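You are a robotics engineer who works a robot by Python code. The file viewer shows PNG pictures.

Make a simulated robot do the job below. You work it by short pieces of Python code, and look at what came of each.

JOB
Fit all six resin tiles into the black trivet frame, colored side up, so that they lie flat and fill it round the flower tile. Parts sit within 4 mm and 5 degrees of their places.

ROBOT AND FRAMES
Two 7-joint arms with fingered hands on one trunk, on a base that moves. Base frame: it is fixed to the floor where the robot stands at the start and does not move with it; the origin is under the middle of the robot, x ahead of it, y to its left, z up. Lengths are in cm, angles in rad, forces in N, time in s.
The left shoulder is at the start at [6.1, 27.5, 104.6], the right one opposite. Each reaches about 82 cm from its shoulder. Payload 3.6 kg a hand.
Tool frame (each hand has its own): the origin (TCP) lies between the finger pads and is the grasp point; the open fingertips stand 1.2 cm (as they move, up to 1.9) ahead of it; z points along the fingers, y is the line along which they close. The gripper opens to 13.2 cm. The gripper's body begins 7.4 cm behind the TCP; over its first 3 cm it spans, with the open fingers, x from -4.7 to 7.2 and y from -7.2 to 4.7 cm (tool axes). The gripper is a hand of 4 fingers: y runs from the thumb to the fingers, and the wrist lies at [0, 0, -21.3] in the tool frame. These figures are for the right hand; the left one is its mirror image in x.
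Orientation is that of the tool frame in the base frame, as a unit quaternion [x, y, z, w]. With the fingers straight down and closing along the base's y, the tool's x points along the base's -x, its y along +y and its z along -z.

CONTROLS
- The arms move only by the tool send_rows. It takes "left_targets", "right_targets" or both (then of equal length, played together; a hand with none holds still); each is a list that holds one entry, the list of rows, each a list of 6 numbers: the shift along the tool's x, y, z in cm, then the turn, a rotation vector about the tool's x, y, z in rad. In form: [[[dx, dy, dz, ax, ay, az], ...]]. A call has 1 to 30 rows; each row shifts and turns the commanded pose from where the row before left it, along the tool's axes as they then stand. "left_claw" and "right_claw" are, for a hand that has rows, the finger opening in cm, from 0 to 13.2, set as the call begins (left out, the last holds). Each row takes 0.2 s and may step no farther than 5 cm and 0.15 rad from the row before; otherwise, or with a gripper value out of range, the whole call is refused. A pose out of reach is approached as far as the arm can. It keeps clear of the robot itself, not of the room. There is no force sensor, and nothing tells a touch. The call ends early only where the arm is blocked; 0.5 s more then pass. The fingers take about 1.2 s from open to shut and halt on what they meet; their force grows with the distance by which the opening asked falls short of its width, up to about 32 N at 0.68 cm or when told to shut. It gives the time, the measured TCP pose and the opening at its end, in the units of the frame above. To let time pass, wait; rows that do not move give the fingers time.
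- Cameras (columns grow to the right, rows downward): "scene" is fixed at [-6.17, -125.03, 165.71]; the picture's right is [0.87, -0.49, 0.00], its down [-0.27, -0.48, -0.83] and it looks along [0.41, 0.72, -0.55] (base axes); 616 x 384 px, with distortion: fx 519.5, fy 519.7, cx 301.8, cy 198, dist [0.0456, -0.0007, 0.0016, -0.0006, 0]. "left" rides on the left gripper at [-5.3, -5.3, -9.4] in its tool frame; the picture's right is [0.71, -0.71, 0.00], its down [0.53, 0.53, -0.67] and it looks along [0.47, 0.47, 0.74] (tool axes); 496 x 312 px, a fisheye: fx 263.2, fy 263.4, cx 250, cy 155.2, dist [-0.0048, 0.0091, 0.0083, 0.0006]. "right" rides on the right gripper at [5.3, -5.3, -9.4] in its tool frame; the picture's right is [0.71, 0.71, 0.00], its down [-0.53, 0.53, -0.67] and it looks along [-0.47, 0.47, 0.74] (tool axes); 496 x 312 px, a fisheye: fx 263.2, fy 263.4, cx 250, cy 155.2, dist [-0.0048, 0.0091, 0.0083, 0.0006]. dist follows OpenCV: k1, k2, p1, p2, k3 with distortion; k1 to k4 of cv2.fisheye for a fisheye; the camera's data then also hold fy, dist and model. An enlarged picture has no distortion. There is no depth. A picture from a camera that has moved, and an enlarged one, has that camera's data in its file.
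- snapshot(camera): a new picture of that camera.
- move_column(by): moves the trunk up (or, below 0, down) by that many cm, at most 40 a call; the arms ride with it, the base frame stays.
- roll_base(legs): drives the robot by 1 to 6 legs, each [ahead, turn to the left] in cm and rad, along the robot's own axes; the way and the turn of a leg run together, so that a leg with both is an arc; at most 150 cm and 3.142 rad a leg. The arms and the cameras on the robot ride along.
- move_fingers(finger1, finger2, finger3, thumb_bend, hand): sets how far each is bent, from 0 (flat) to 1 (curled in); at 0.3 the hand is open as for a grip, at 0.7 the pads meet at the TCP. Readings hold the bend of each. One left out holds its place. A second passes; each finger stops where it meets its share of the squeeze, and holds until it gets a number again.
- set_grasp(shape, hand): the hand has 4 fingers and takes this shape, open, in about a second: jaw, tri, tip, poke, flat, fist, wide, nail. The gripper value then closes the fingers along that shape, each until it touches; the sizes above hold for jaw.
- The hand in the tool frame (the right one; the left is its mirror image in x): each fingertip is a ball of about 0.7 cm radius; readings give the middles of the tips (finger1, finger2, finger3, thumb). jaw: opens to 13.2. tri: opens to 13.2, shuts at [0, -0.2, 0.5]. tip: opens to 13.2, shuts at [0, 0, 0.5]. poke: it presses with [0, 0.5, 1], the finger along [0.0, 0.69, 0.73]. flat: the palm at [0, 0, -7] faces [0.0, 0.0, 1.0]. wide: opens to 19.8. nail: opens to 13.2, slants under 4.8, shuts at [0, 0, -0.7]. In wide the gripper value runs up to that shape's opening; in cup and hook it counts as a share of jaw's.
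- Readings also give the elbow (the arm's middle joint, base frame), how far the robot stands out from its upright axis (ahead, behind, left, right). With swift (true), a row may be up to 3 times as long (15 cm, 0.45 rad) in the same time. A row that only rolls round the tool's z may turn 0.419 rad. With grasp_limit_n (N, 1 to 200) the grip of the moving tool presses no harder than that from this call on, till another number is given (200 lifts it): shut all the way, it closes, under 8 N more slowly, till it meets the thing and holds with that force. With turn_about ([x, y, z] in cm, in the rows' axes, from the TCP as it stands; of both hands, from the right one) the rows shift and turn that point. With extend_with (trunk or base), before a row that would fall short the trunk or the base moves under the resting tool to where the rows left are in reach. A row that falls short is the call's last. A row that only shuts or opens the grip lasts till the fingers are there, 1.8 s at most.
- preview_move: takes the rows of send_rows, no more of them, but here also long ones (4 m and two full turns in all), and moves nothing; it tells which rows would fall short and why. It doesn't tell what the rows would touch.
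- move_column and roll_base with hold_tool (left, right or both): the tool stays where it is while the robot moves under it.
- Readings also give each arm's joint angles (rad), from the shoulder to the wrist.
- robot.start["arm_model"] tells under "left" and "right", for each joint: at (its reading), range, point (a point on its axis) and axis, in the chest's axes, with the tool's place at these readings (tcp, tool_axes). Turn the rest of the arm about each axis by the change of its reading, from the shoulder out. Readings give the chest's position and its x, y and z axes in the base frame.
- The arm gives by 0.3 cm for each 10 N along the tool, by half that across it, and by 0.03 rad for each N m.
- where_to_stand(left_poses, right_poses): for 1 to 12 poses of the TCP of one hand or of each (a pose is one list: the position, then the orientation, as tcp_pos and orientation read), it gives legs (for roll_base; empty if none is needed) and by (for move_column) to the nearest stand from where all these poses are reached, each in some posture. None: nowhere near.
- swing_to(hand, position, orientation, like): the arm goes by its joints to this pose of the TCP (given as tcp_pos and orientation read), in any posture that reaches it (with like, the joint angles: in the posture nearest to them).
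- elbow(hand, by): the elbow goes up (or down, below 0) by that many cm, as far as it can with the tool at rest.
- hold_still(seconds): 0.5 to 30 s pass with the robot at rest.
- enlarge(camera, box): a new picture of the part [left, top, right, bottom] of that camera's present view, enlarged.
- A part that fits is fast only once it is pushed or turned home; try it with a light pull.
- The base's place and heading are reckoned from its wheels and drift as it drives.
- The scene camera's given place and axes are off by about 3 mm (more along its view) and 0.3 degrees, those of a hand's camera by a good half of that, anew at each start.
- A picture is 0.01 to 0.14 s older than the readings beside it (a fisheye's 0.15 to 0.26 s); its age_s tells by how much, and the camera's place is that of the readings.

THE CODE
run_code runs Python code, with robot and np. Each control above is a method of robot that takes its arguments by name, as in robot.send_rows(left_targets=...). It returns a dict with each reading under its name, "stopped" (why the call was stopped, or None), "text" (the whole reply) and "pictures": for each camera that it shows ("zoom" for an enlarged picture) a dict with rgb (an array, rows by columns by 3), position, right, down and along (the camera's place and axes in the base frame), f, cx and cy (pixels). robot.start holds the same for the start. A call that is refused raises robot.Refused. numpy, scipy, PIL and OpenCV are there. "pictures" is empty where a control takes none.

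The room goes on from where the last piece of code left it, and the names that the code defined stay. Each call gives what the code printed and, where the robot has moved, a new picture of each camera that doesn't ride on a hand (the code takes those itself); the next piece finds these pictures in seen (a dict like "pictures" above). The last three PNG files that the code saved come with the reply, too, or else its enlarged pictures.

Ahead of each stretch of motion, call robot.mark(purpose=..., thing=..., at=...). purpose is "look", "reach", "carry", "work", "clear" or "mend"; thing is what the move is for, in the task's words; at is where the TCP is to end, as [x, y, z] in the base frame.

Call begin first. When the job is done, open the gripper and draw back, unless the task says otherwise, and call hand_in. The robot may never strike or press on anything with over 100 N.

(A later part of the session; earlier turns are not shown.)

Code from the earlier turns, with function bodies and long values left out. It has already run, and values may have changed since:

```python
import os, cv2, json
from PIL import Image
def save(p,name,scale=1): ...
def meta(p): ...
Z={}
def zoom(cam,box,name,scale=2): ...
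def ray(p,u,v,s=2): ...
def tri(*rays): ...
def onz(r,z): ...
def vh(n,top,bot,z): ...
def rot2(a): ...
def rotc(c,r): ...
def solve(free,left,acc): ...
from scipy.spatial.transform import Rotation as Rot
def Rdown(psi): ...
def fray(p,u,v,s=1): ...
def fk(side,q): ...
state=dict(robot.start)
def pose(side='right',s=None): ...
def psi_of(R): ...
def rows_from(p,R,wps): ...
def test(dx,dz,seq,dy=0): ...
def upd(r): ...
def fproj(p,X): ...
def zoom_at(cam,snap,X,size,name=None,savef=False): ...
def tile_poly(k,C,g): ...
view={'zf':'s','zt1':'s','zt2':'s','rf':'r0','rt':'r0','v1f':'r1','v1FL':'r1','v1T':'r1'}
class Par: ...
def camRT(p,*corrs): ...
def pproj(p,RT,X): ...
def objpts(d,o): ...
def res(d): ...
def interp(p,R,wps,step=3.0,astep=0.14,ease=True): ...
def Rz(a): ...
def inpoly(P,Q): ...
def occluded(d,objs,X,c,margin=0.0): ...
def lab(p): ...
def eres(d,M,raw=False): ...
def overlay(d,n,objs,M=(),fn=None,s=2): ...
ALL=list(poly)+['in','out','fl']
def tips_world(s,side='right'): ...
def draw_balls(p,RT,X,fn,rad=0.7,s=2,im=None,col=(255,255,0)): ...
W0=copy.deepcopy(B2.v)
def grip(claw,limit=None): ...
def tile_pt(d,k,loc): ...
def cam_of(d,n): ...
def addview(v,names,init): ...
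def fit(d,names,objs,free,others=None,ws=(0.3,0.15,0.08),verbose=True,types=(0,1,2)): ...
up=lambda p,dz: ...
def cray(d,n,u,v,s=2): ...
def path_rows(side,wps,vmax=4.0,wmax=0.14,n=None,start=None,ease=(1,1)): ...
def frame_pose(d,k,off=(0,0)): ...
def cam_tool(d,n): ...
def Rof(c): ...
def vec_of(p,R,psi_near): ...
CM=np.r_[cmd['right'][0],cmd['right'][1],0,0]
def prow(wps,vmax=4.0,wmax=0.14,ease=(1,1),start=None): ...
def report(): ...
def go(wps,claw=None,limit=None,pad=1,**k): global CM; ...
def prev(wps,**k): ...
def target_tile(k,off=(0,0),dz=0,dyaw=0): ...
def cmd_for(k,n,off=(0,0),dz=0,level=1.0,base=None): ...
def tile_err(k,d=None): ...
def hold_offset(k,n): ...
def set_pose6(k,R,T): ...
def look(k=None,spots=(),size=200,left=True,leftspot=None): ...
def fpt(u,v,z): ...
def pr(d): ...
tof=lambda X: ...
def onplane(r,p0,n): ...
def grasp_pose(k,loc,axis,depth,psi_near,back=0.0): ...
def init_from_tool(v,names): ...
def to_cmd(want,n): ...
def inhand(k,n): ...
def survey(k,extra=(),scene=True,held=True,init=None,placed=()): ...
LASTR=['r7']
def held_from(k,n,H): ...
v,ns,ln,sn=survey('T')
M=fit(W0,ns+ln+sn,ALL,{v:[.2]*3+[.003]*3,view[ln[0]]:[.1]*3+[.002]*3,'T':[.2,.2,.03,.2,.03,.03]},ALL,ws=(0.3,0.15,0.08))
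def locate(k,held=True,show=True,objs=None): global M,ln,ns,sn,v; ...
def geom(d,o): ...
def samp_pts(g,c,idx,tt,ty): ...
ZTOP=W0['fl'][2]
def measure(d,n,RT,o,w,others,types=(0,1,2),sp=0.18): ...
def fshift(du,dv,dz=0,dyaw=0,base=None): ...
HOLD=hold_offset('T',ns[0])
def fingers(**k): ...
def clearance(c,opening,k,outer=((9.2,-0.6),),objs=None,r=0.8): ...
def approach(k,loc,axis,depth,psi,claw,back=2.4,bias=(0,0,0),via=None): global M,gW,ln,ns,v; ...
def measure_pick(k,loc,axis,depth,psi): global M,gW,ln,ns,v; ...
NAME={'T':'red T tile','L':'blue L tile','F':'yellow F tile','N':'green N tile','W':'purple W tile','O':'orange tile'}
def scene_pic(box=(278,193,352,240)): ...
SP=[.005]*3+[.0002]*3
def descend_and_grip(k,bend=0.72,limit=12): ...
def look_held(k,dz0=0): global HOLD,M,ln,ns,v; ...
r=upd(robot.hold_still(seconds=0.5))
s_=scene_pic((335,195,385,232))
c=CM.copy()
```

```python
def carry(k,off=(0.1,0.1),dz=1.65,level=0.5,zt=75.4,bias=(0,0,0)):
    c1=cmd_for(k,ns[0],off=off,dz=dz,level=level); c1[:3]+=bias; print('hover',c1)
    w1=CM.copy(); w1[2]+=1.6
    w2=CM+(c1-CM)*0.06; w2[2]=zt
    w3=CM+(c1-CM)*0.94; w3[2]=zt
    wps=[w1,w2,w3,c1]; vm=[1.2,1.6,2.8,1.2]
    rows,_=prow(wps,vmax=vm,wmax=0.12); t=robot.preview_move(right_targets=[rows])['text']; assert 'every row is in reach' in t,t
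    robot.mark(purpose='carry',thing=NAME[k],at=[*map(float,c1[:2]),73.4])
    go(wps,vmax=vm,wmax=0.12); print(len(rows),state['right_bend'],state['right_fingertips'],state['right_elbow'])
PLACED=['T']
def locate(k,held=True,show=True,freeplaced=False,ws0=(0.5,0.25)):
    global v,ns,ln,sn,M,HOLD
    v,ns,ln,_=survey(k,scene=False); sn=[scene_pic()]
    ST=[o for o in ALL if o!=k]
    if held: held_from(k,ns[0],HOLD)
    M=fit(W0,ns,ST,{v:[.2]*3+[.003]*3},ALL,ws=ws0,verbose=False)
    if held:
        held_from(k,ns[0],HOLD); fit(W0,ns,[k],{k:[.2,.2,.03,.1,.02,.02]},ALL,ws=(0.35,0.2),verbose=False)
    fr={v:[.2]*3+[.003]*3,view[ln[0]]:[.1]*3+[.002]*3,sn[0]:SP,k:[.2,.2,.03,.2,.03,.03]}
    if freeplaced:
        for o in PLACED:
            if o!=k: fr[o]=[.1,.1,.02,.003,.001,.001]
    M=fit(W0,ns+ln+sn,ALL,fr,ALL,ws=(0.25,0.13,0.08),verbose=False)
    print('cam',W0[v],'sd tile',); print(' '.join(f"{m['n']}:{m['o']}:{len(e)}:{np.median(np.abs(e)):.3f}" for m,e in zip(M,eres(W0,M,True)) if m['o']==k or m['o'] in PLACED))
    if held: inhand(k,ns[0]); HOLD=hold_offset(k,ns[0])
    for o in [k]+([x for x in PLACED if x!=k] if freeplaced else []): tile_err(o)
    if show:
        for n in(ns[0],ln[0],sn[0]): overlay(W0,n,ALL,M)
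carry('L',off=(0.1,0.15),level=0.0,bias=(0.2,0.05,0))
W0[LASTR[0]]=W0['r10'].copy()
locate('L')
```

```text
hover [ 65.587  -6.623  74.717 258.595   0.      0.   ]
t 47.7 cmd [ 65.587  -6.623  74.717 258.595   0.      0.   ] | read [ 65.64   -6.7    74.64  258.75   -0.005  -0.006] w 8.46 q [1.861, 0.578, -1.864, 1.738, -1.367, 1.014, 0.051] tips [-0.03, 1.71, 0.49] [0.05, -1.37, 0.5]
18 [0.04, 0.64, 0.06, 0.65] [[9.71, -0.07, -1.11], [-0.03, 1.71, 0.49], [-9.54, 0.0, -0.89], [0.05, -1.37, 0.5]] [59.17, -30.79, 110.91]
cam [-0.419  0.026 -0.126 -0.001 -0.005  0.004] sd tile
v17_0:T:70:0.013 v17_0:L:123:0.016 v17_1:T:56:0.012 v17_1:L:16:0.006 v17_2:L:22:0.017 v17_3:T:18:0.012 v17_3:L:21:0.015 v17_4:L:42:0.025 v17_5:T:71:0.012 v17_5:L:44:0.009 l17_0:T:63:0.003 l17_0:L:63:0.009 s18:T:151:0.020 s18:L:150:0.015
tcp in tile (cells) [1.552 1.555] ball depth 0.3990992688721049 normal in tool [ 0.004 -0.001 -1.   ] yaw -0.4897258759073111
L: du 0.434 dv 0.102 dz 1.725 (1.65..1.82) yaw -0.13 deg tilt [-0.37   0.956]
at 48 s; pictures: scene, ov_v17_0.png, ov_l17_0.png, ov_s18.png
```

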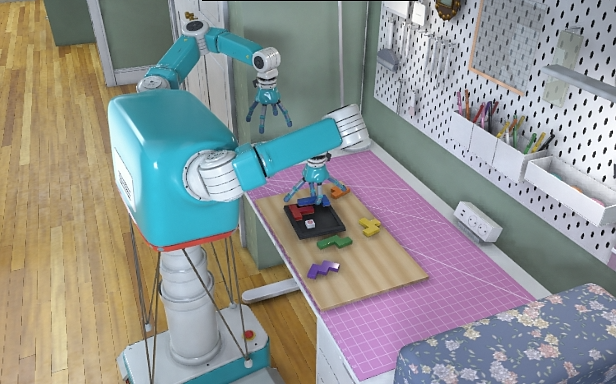

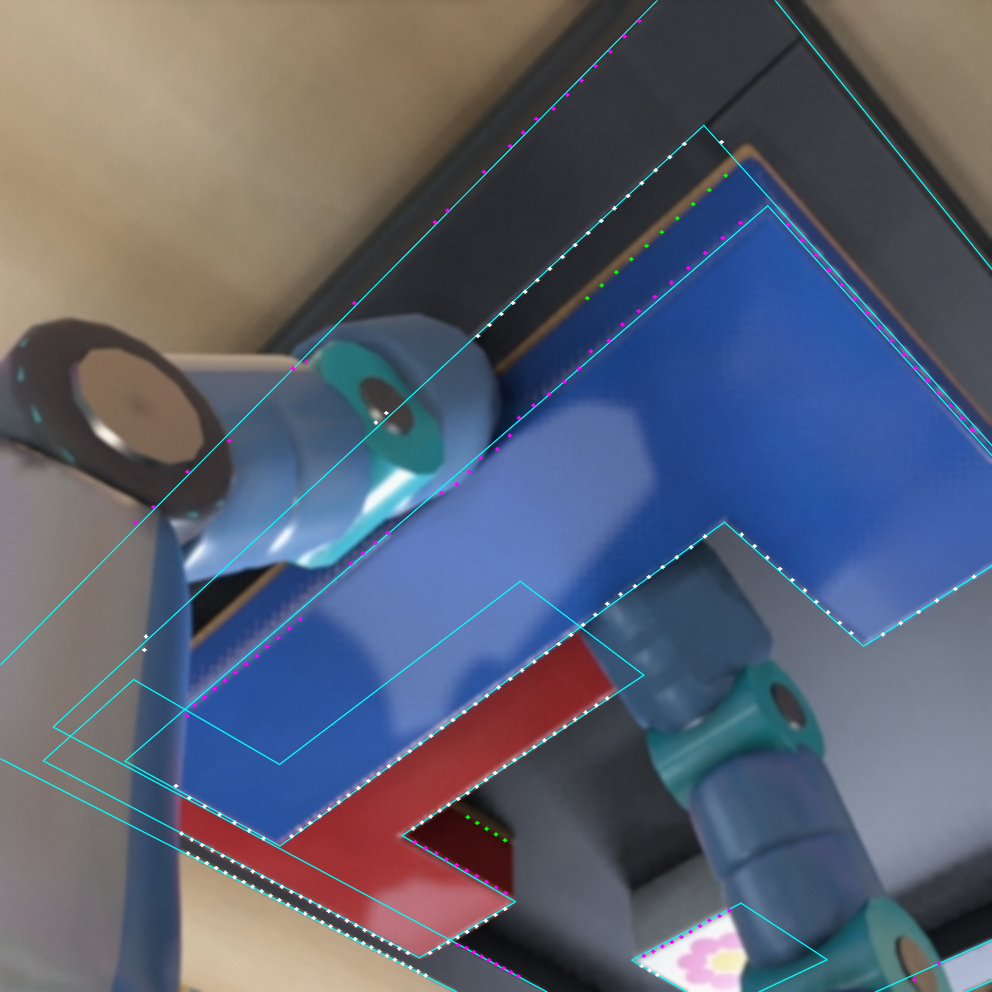

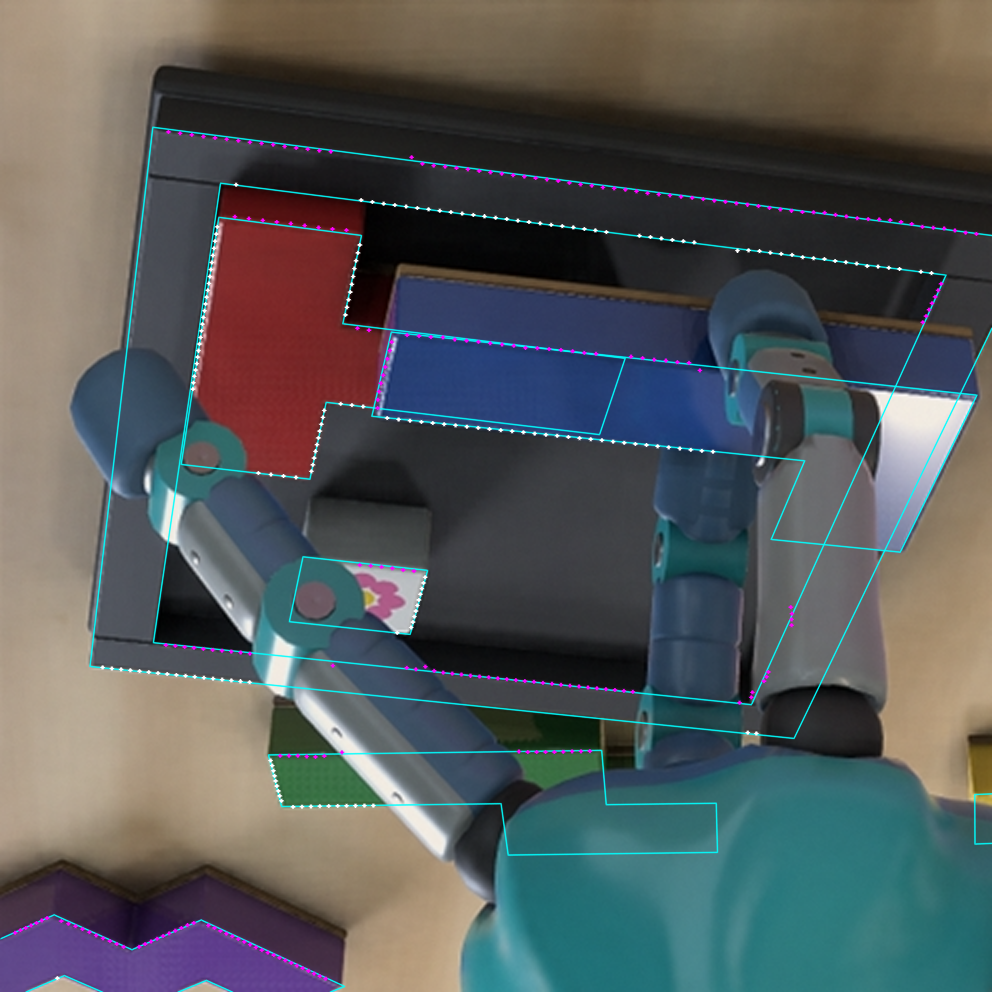

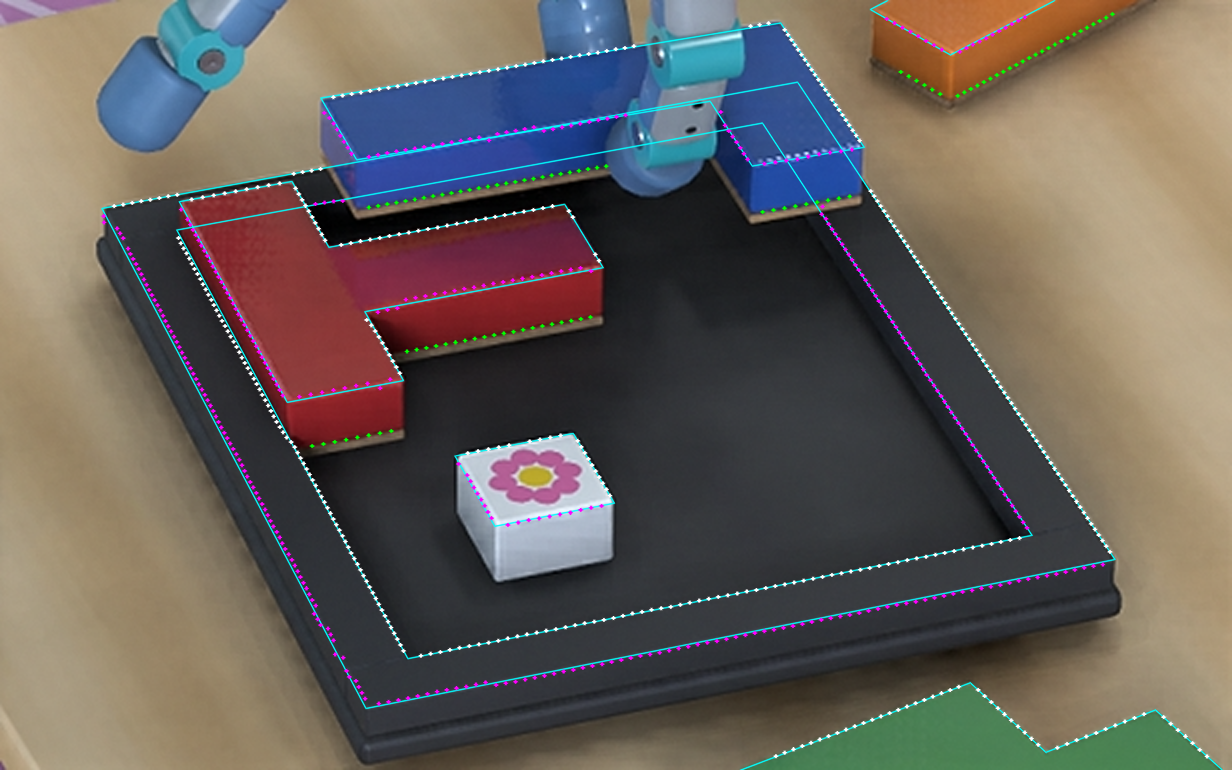

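```python
def hand_spheres(tips):
    out=[]
    for t in tips:
        t=np.array(t,float); r=np.hypot(t[0],t[1]); u=np.array([t[0],t[1],0])/r; a=np.radians(np.interp(r,[0.4,1.5,2.8,7.4,9.3],[-42,-34,-29,5,28]))
        tp=np.array([r,t[2]]); dp=tp-1.85*np.array([np.sin(a),np.cos(a)]); b=np.array([3.2,-8.0]); d=dp-b; D=min(np.linalg.norm(d),7.4)
        ang=np.arctan2(d[0],d[1])+np.arccos(np.clip((4.6**2+D**2-2.86**2)/(2*4.6*D),-1,1)); mp=b+4.6*np.array([np.sin(ang),np.cos(ang)])
        for A,Bq,rad in((tp,dp,1.08),(dp,mp,1.08),(mp,b,1.2)):
            for s in np.linspace(0,1,7): q=A+(Bq-A)*s; out.append((u*q[0]+[0,0,q[1]],rad))
    for a in np.linspace(0,2*np.pi,12,endpoint=False): out.append((np.array([2.6*np.cos(a),2.6*np.sin(a),-8.9]),1.9))
    out.append((np.array([0,0,-9.5]),2.6)); return out
def make_masks(names,nref):
    pt,Rt=cam_tool(W0,nref); sp=hand_spheres(state['right_fingertips']); th=np.linspace(0,2*np.pi,24)
    for n in names:
        p=Z[n]; RT=cam_of(W0,n); m=np.zeros(p['rgb'].shape[:2],np.uint8); ex=[] if view[n][0]=='r' else [(np.array([5.6,-5.6,-10.2]),2.0),(np.array([0,0,-13.]),4.8),(np.array([0,0,-19.]),5)]
        for x,rad in sp+ex:
            X=pt+Rt@x; vv=X-RT[1]; D=np.linalg.norm(vv); vv/=D; a=np.cross(vv,[0.1,0,1]);a/=np.linalg.norm(a);b=np.cross(vv,a)
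            s=min(rad/D,0.95); ring=vv*np.sqrt(1-s*s)+s*(np.outer(np.cos(th),a)+np.outer(np.sin(th),b)); ring=ring[ring@RT[0][:,2]>0.08]
            if len(ring)<3: continue
            cv2.fillConvexPoly(m,np.round(np.clip(pproj(p,RT,RT[1]+ring),-5000,5000)).astype(np.int32),1)
        p['mask']=m>0
_overlay=overlay
def overlay(d,n,objs,M=(),fn=None,s=2):
    _overlay(d,n,objs,M,fn,s)
    if 'mask' in Z[n]:
        f=fn or 'ov_'+n+'.png'; im=np.array(Image.open(f)); cs,_=cv2.findContours(cv2.resize(Z[n]['mask'].astype(np.uint8),None,fx=s,fy=s),cv2.RETR_LIST,cv2.CHAIN_APPROX_SIMPLE)
        cv2.drawContours(im,cs,-1,(255,128,0),1); Image.fromarray(im).save(f)
def refit(k,freeplaced=False,ws=(0.2,0.12,0.07),held=True,show=True):
    global M,HOLD
    make_masks(ns+ln+sn,ns[0])
    fr={v:[.2]*3+[.003]*3,view[ln[0]]:[.1]*3+[.002]*3,sn[0]:SP,k:[.2,.2,.03,.2,.03,.03]}
    if freeplaced:
        for o in PLACED:
            if o!=k: fr[o]=[.1,.1,.02,.003,.001,.001]
    M=fit(W0,ns+ln+sn,ALL,fr,ALL,ws=ws,verbose=False)
    print('cam',W0[v]); print(' '.join(f"{m['n']}:{m['o']}:{len(e)}:{np.median(np.abs(e[m['ty']==0])) if (m['ty']==0).any() else -1:.3f}" for m,e in zip(M,eres(W0,M,True)) if m['o'] in PLACED+[k,'in']))
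    if held: inhand(k,ns[0]); HOLD=hold_offset(k,ns[0])
    for o in [k]+([x for x in PLACED if x!=k] if freeplaced else []): tile_err(o)
    if show:
        for n in(ns[0],ln[0],sn[0]): overlay(W0,n,ALL,M)
def locate(k,held=True,show=True,freeplaced=False,ws0=(0.5,0.25)):
    global v,ns,ln,sn,M,HOLD
    v,ns,ln,_=survey(k,scene=False); sn=[scene_pic()]
    ST=[o for o in ALL if o!=k]; make_masks(ns,ns[0])
    if held: held_from(k,ns[0],HOLD)
    M=fit(W0,ns,ST,{v:[.2]*3+[.003]*3},ALL,ws=ws0,verbose=False)
    if held:
        held_from(k,ns[0],HOLD); fit(W0,ns,[k],{k:[.2,.2,.03,.1,.02,.02]},ALL,ws=(0.35,0.2),verbose=False)
    refit(k,freeplaced,held=held,show=show)
refit('L',True)
```

```text
cam [-0.418  0.089 -0.159  0.002 -0.006  0.003]
v17_0:T:53:0.006 v17_0:L:77:0.004 v17_0:in:25:0.003 v17_1:T:53:0.004 v17_1:L:15:0.004 v17_1:in:26:-1.000 v17_2:L:22:0.007 v17_2:in:27:0.009 v17_3:T:4:0.006 v17_3:L:4:0.003 v17_4:L:39:-1.000 v17_4:in:19:0.003 v17_5:T:54:0.004 v17_5:L:22:0.005 v17_5:in:26:-1.000 l17_0:T:37:0.006 l17_0:L:56:0.006 l17_0:in:83:0.003 s18:T:152:0.005 s18:L:133:0.006 s18:in:205:0.010
tcp in tile (cells) [1.562 1.557] ball depth 0.3539268571512397 normal in tool [ 0.004 -0.006 -1.   ] yaw -0.47741882642590383
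L: du 0.434 dv 0.089 dz 1.724 (1.65..1.82) yaw -0.11 deg tilt [-0.477  0.909]
T: du -0.082 dv 0.088 dz 0.015 (-0.00..0.03) yaw -0.12 deg tilt [-0.185  0.196]
at 48 s; pictures: ov_v17_0.png, ov_l17_0.png, ov_s18.png
```

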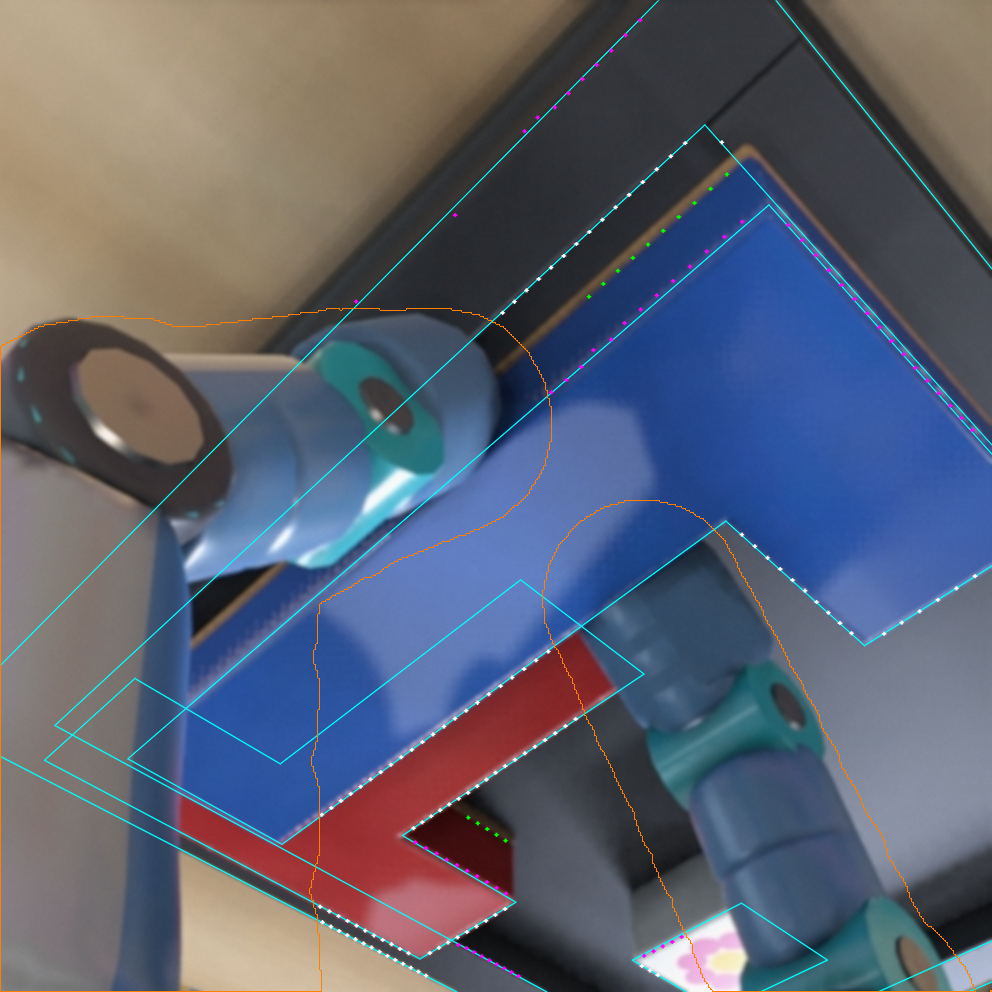

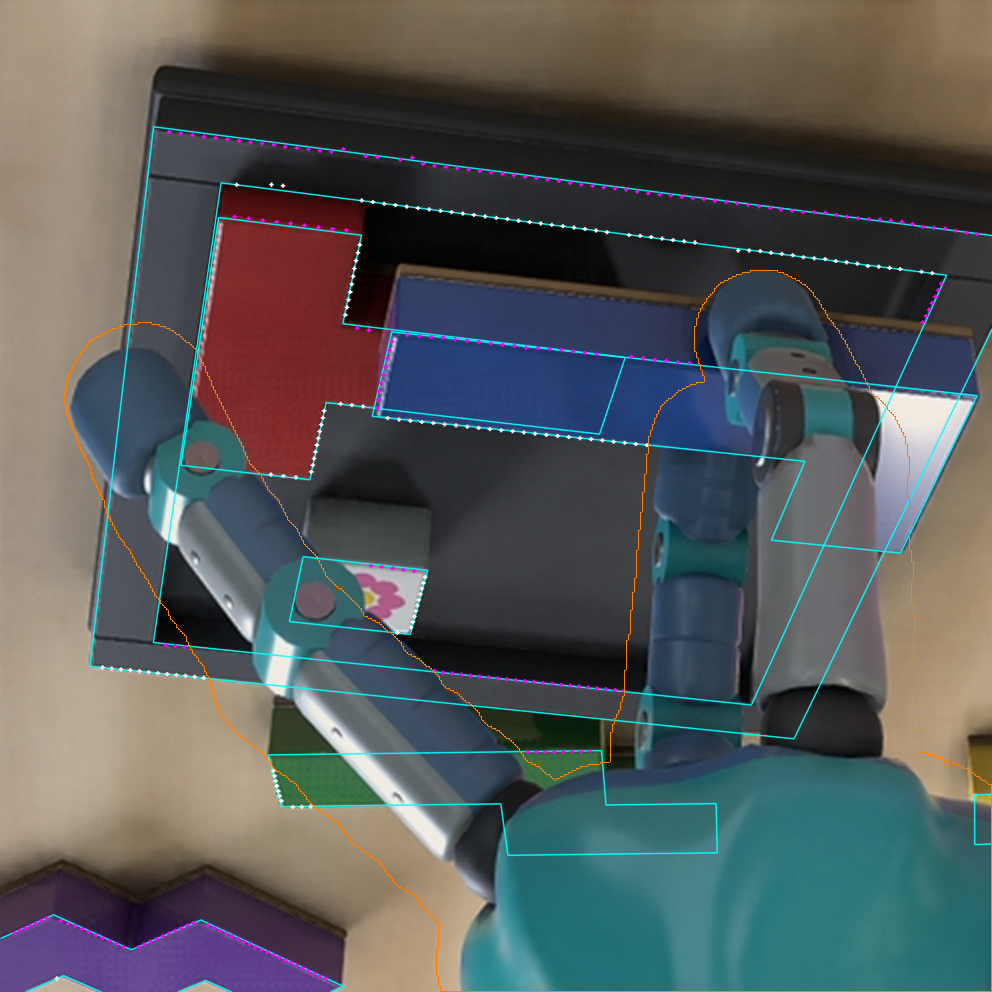

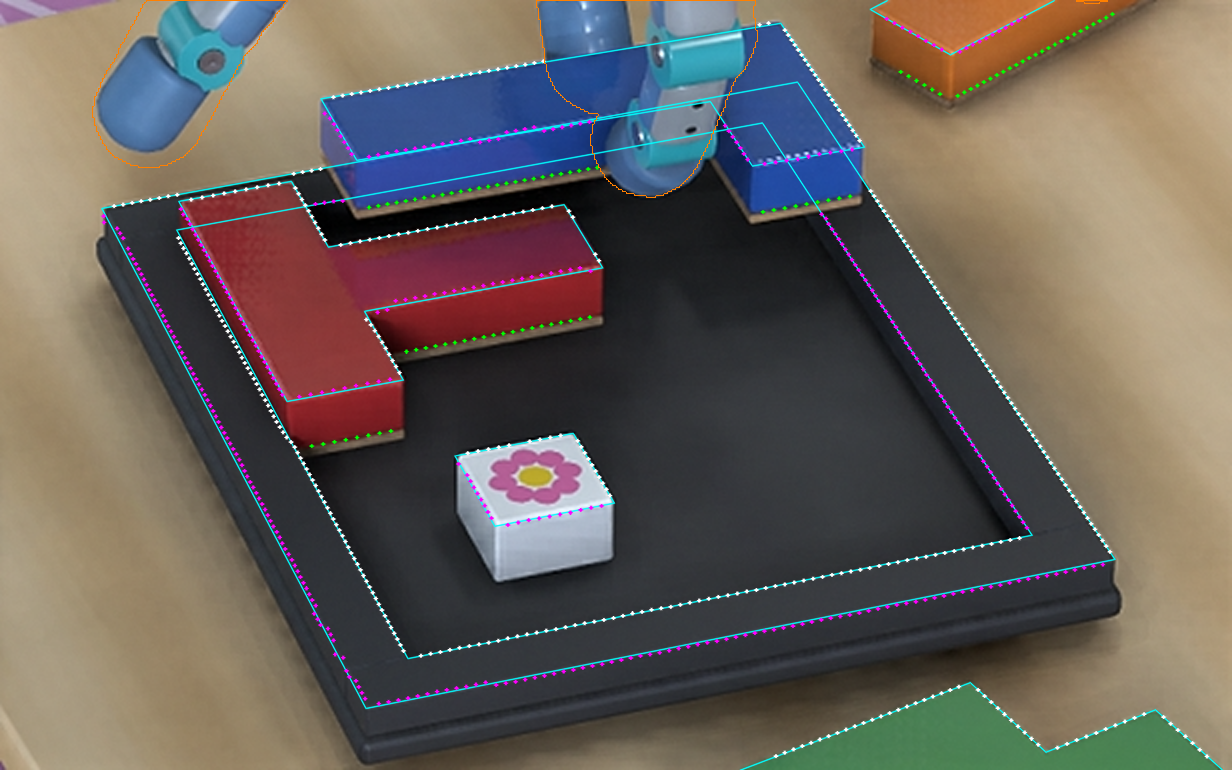

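```python
c1=cmd_for('L',ns[0],off=(0.12,0.13),dz=1.42); c2=cmd_for('L',ns[0],off=(0.08,0.11),dz=1.05); c3=cmd_for('L',ns[0],off=(0.0,0.04),dz=0.8); print(c3)
go([c1,c2,c3],vmax=0.3)
locate('L',freeplaced=True,ws0=(0.3,0.15))
```

```text
[ 65.148  -6.585  73.804 258.706   0.008   0.016]
t 49.2 cmd [ 65.148  -6.585  73.804 258.706   0.008   0.016] | read [ 65.22   -6.59   73.85  258.522   0.007   0.011] w 8.46 q [1.854, 0.571, -1.88, 1.763, -1.414, 0.983, 0.098] tips [-0.03, 1.71, 0.49] [0.05, -1.37, 0.5]
cam [-0.607  0.15  -0.196  0.004  0.007 -0.004]
v19_0:T:44:0.006 v19_0:L:74:0.003 v19_0:in:20:0.024 v19_1:T:51:0.003 v19_1:L:14:0.002 v19_1:in:16:-1.000 v19_2:L:15:0.001 v19_2:in:30:0.009 v19_3:T:3:0.004 v19_3:L:3:0.002 v19_4:L:40:-1.000 v19_4:in:34:0.008 v19_5:T:54:0.005 v19_5:L:18:0.002 v19_5:in:16:-1.000 l19_0:T:58:0.005 l19_0:L:47:0.003 l19_0:in:54:0.003 s20:T:154:0.007 s20:L:100:0.003 s20:in:194:0.006
tcp in tile (cells) [1.564 1.563] ball depth 0.34366995008496115 normal in tool [ 0.008 -0.011 -1.   ] yaw -0.2531660481240152
L: du -0.034 dv 0.095 dz 0.814 (0.80..0.84) yaw 0.35 deg tilt [-0.375 -0.071]
T: du -0.092 dv 0.080 dz 0.012 (-0.01..0.04) yaw 0.05 deg tilt [-0.216  0.289]
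at 49 s; pictures: scene, ov_v19_0.png, ov_l19_0.png, ov_s20.png
```

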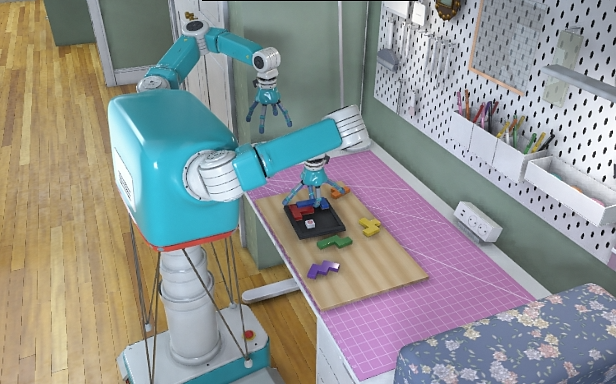

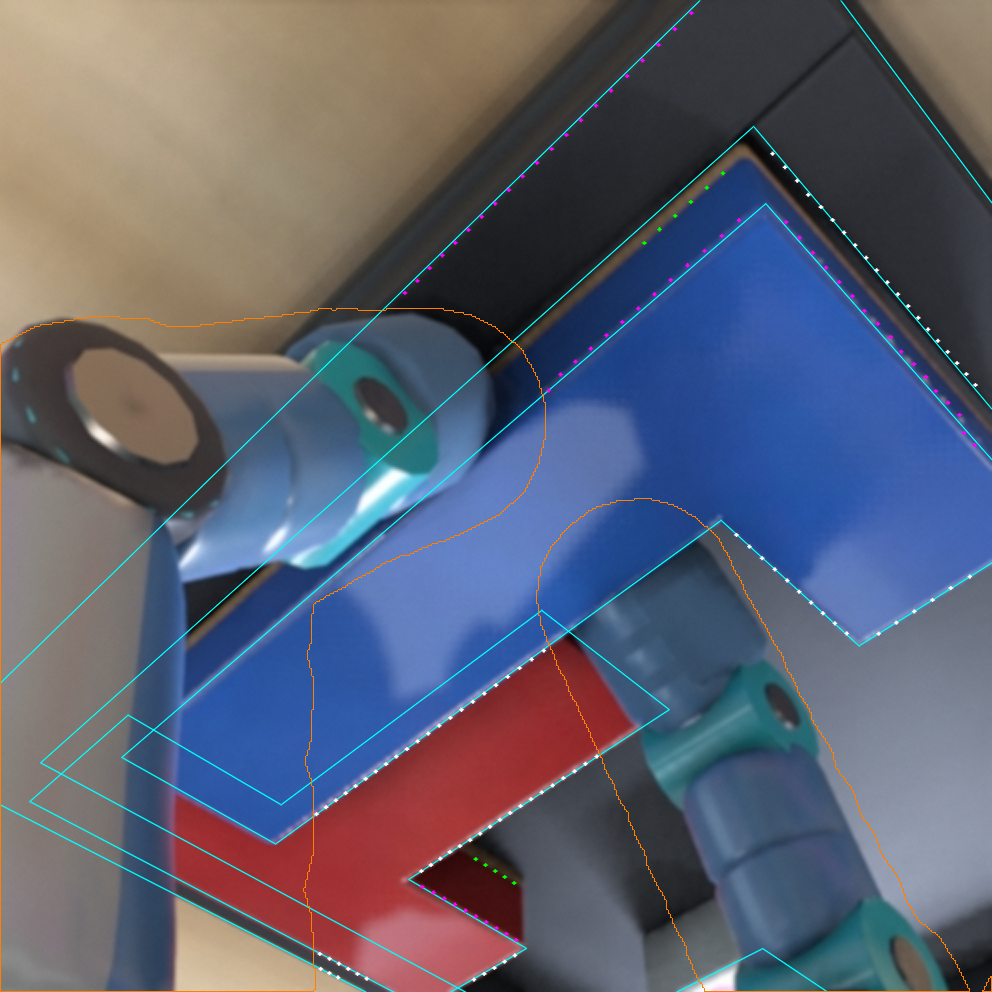

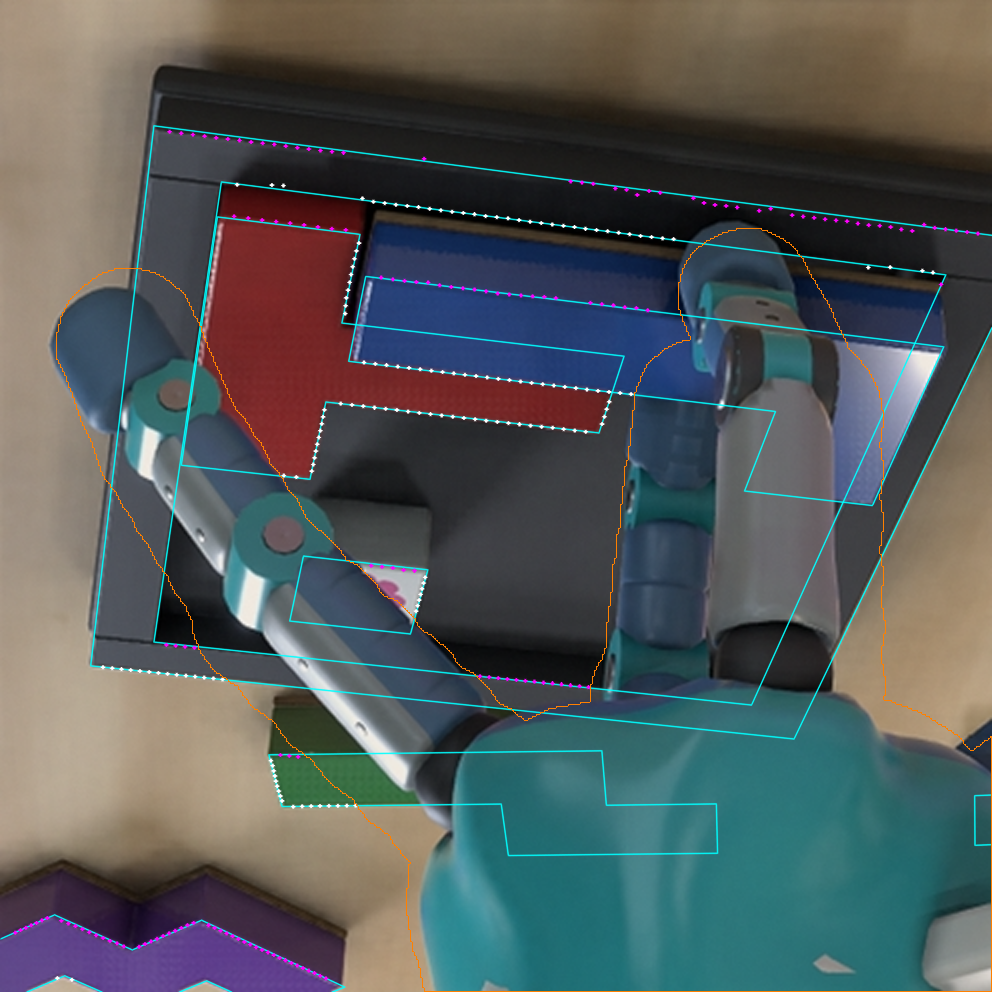

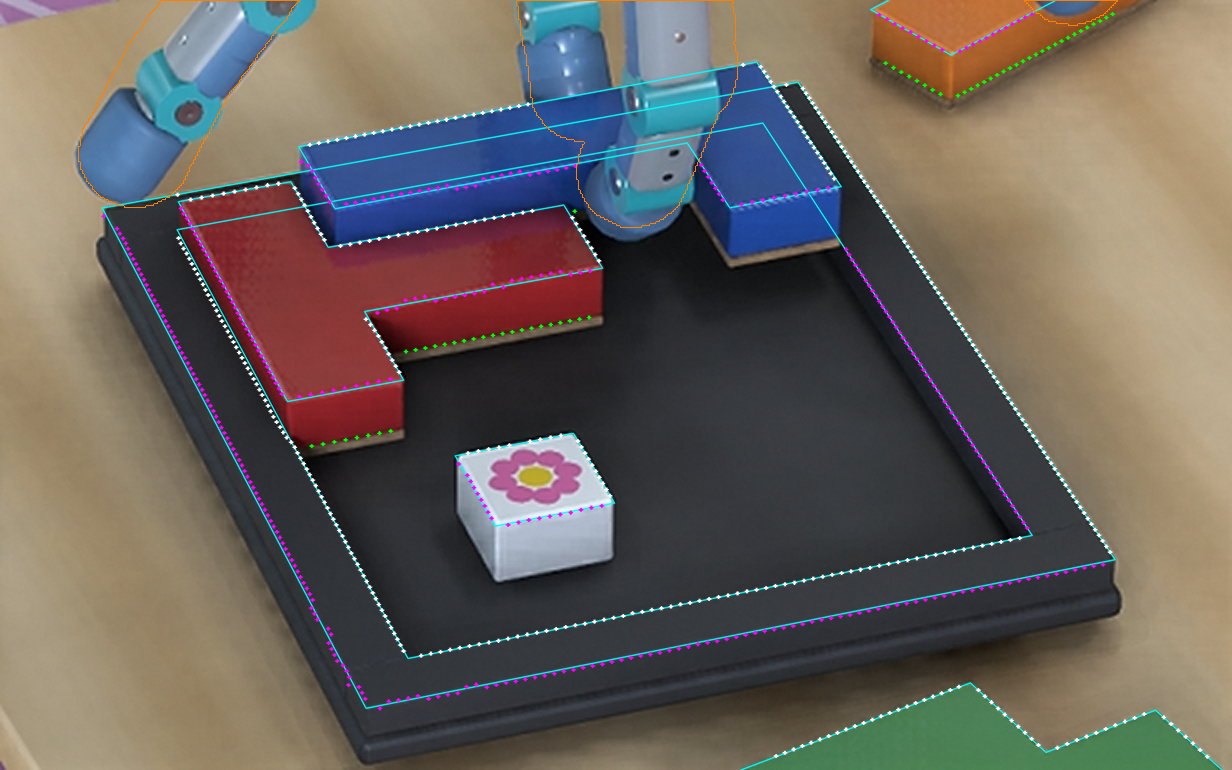

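```python
def gaps(k,d=None):
    d=d or W0; F=rot2(d['fr'][2]); P,R,T,_,_=geom(d,k); X=(np.c_[P,np.full(len(P),-1.25)]@R.T+T)[:,:2]; X=(X-d['fr'][:2])@F
    w,h,_=d['fs']; out={'wall':dict(W=X[:,0].min()+w/2,E=w/2-X[:,0].max(),S=X[:,1].min()+h/2,N=h/2-X[:,1].max())}
    for o in PLACED+['fl']:
        if o==k: continue
        P2,R2,T2,_,_=geom(d,o); Y=((np.c_[P2,np.zeros(len(P2))]@R2.T+T2)[:,:2]-d['fr'][:2])@F; g={}
        for i in range(len(X)):
            a,b=X[i],X[(i+1)%len(X)]; e=(b-a)/np.linalg.norm(b-a); n=np.array([e[1],-e[0]])
            for j in range(len(Y)):
                c,dd=Y[j],Y[(j+1)%len(Y)]; e2=(dd-c)/np.linalg.norm(dd-c)
                if e@e2>-0.9: continue
                lo=max(0,(dd-a)@e); hi=min((b-a)@e,(c-a)@e)
                if hi-lo<0.5: continue
                gg=min(((dd+(c-dd)*(s-(dd-a)@e)/((c-dd)@e))-a)@n for s in(lo,hi))
                if abs(gg)<1: key='EWNS'[np.argmax([n[0],-n[0],n[1],-n[1]])]; g[key]=min(g.get(key,9),gg)
        out[o]=g
    print('gaps',k,{o:{a:round(float(b),3) for a,b in g.items() if b<1} for o,g in out.items()})
gaps('L')
c1=cmd_for('L',ns[0],off=(0.0,0.01),dz=0.76); c2=cmd_for('L',ns[0],off=(0.0,0.01),dz=0.45); print(c1-CM)
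go([c1,c2],vmax=[0.1,0.2])
locate('L',freeplaced=True,ws0=(0.3,0.15)); gaps('L')
```

```text
gaps L {'wall': {'E': 0.134, 'N': 0.005}, 'T': {'W': 0.162, 'S': 0.083}, 'fl': {}}
[ 0.02  -0.094 -0.05  -0.356  0.007 -0.001]
t 50.5 cmd [ 65.169  -6.679  73.444 258.35    0.015   0.015] | read [ 65.18   -6.8    73.66  258.636   0.015   0.013] w 8.46 q [1.848, 0.578, -1.883, 1.768, -1.424, 0.972, 0.101] tips [-0.03, 1.71, 0.49] [0.05, -1.37, 0.5]
cam [-0.5   -0.003 -0.101  0.002 -0.002 -0.006]
v21_0:T:34:0.003 v21_0:L:72:0.006 v21_0:in:34:0.010 v21_1:T:47:0.003 v21_1:L:14:0.002 v21_1:in:6:-1.000 v21_2:L:10:0.003 v21_2:in:28:0.015 v21_4:L:26:-1.000 v21_4:in:48:0.008 v21_5:T:48:0.002 v21_5:L:17:0.001 v21_5:in:6:-1.000 v21_6:L:23:0.002 v21_6:in:43:0.013 l21_0:T:77:0.007 l21_0:L:46:0.011 l21_0:in:31:0.102 s22:T:157:0.005 s22:L:108:0.008 s22:in:194:0.006
tcp in tile (cells) [1.542 1.576] ball depth 0.44948155078587204 normal in tool [ 0.003  0.006 -1.   ] yaw -0.33432054185801974
L: du 0.022 dv -0.044 dz 0.555 (0.49..0.60) yaw 0.24 deg tilt [ 1.315 -0.08 ]
T: du -0.085 dv 0.048 dz 0.006 (-0.02..0.03) yaw -0.02 deg tilt [-0.12   0.309]
gaps L {'wall': {'E': 0.083, 'N': 0.116}, 'T': {'W': 0.209, 'S': 0.023}, 'fl': {}}
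at 51 s; pictures: scene, ov_v21_0.png, ov_l21_0.png, ov_s22.png
```

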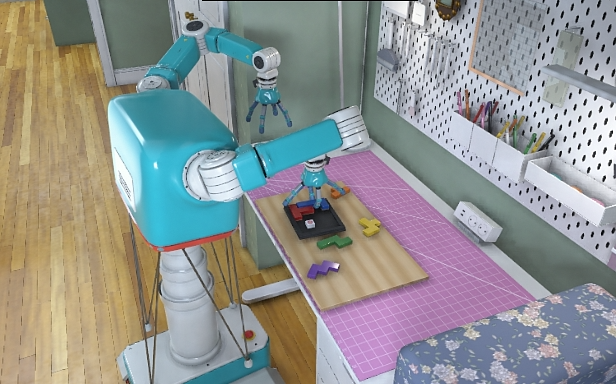

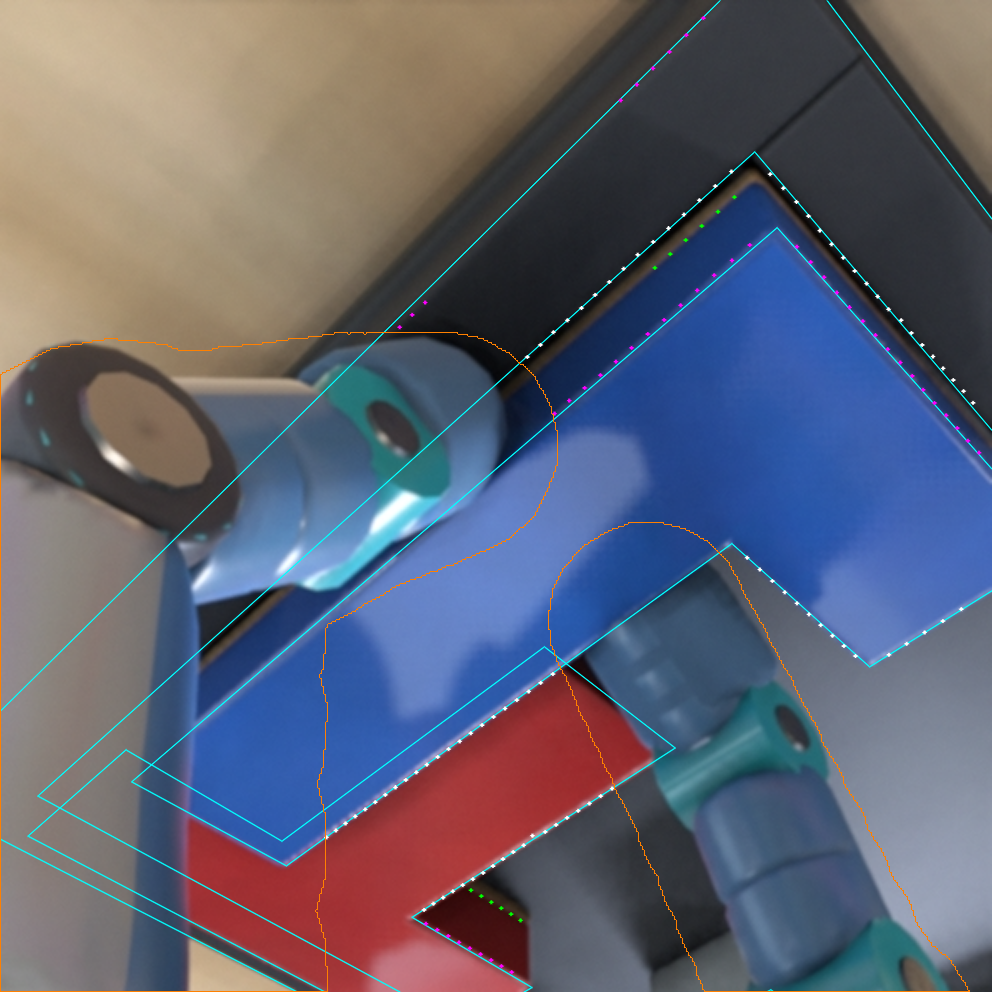

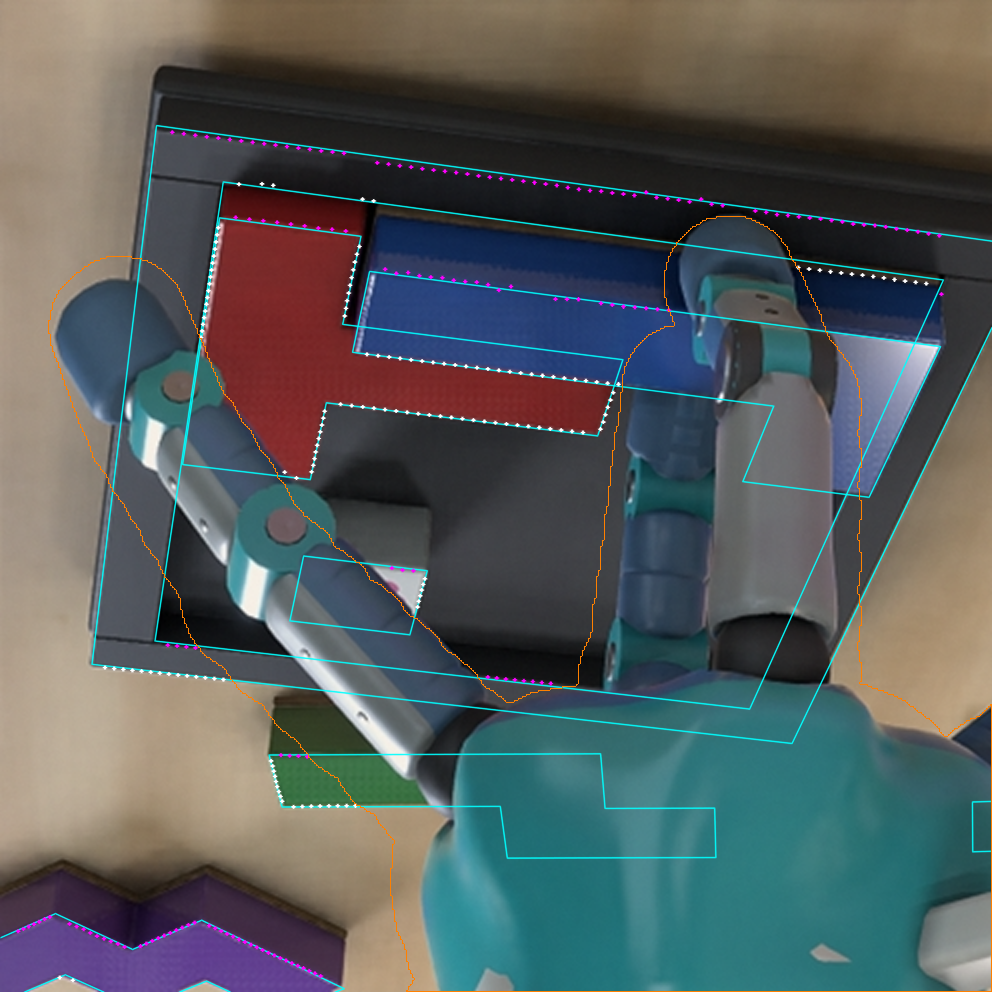

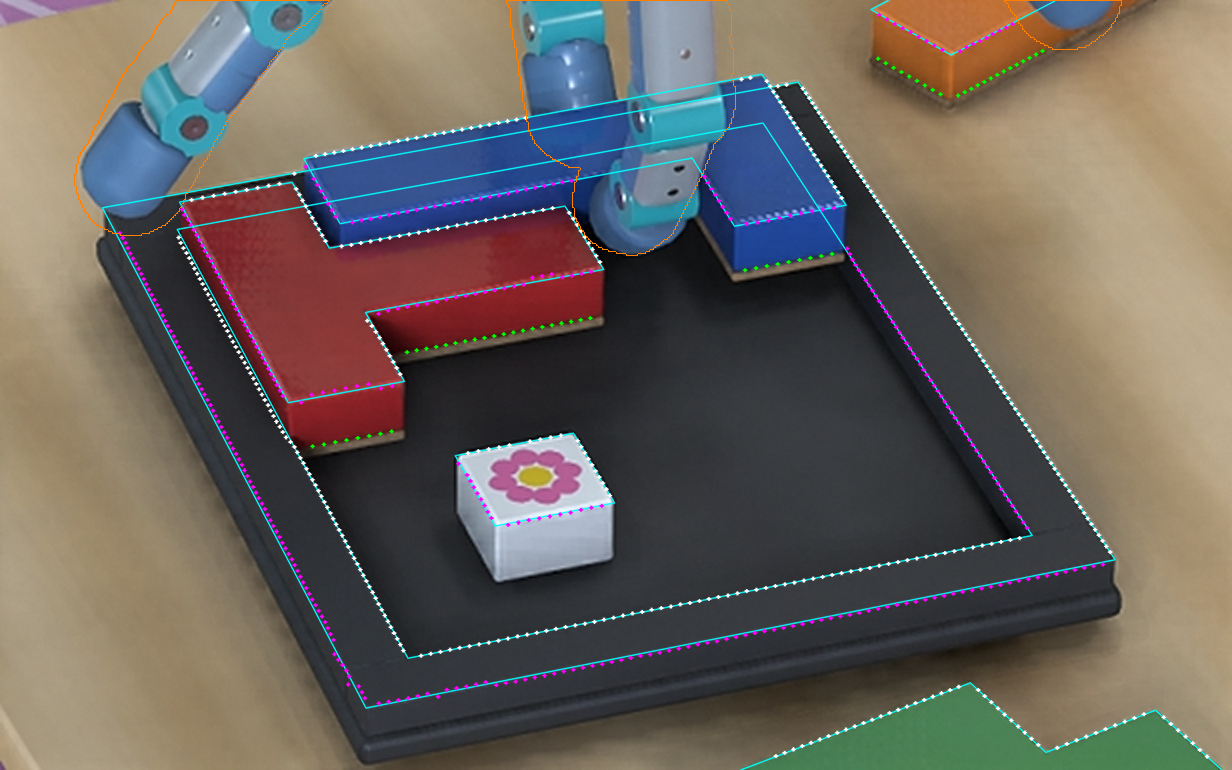

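```python
LREF=cam_of(W0,'l17_0')
_look=look
def look(k=None,spots=(),**kw):
    v,ns,ln=_look(k,spots,**kw)
    if ln:
        R0_,t0_=camRT(Z[ln[0]]); W0[view[ln[0]]]=np.r_[R0_.T@(LREF[1]-t0_),Rot.from_matrix(R0_.T@LREF[0]).as_rotvec()]
    return v,ns,ln
for n in('l11_0','l13_0','l16_0','l17_0','l19_0','l21_0','l10_0'): R,t=cam_of(W0,n); print(n,t,Rot.from_matrix(LREF[0].T@R).as_rotvec())
robot.mark(purpose='clear',thing=NAME['L'],at=[*map(float,CM[:2]),76.0])
go([fshift(0,0,0.08)],pad=0)
fingers(finger2=0.585,thumb_bend=0.615)
def check_placed(ks,show=True,flat=False):
    global v,ns,ln,sn,M
    v,ns,ln,_=survey(ks[0],scene=False); sn=[scene_pic()]; make_masks(ns,ns[0])
    fit(W0,ns,[o for o in ALL if o not in ks[:1]],{v:[.2]*3+[.003]*3},ALL,ws=(0.3,0.15),verbose=False); make_masks(ns+ln+sn,ns[0])
    fr={v:[.2]*3+[.003]*3,view[ln[0]]:[.06]*3+[.0012]*3,sn[0]:SP}
    for o in ks: fr[o]=[.1,.1,.02,.2,.03,.03] if o==ks[0] and not flat else [.1,.1,.02,.003,.001,.001]
    M=fit(W0,ns+ln+sn,ALL,fr,ALL,ws=(0.25,0.13,0.07),verbose=False)
    for o in ks: tile_err(o)
    if show:
        for n in(ns[0],ln[0],sn[0]): overlay(W0,n,ALL,M)
W0['L'][3]=ZTOP; W0['L'][4:]=0
PLACED.append('L'); check_placed(['L','T']); gaps('L')
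```

```text
l11_0 [63.974 29.485 99.298] [0.001 0.    0.002]
l13_0 [63.968 29.481 99.296] [0.001 0.    0.002]
l16_0 [63.971 29.477 99.29 ] [0.001 0.    0.002]
l17_0 [63.946 29.414 99.197] [0. 0. 0.]
l19_0 [64.009 29.415 99.29 ] [ 0.001 -0.001 -0.   ]
l21_0 [64.226 29.534 99.549] [ 0.006 -0.007 -0.007]
l10_0 [63.818 29.464 99.221] [-0.     0.003  0.   ]
t 51.0 cmd [ 65.169  -6.679  73.524 258.35    0.015   0.015] | read [ 65.18   -6.79   73.67  258.636   0.015   0.013] w 8.46 q [1.848, 0.576, -1.883, 1.768, -1.424, 0.972, 0.099] tips [-0.03, 1.71, 0.49] [0.05, -1.37, 0.5]
t 52.1 w 8.69 bend [0.01, 0.59, 0.0, 0.61] tips [[9.78, 0.05, -1.17], [0.04, 2.57, 0.57], [-9.79, -0.02, -1.25], [0.03, -2.21, 0.48]] fingers
L: du -0.022 dv 0.038 dz 0.028 (-0.00..0.06) yaw 0.01 deg tilt [-0.427  0.275]
T: du -0.085 dv 0.030 dz 0.018 (-0.01..0.04) yaw -0.21 deg tilt [-0.119  0.269]
gaps L {'wall': {'E': 0.146, 'N': 0.087}, 'T': {'W': 0.153, 'S': 0.106}, 'fl': {}}
at 52 s; pictures: scene, ov_v23_0.png, ov_l23_0.png, ov_s24.png
```

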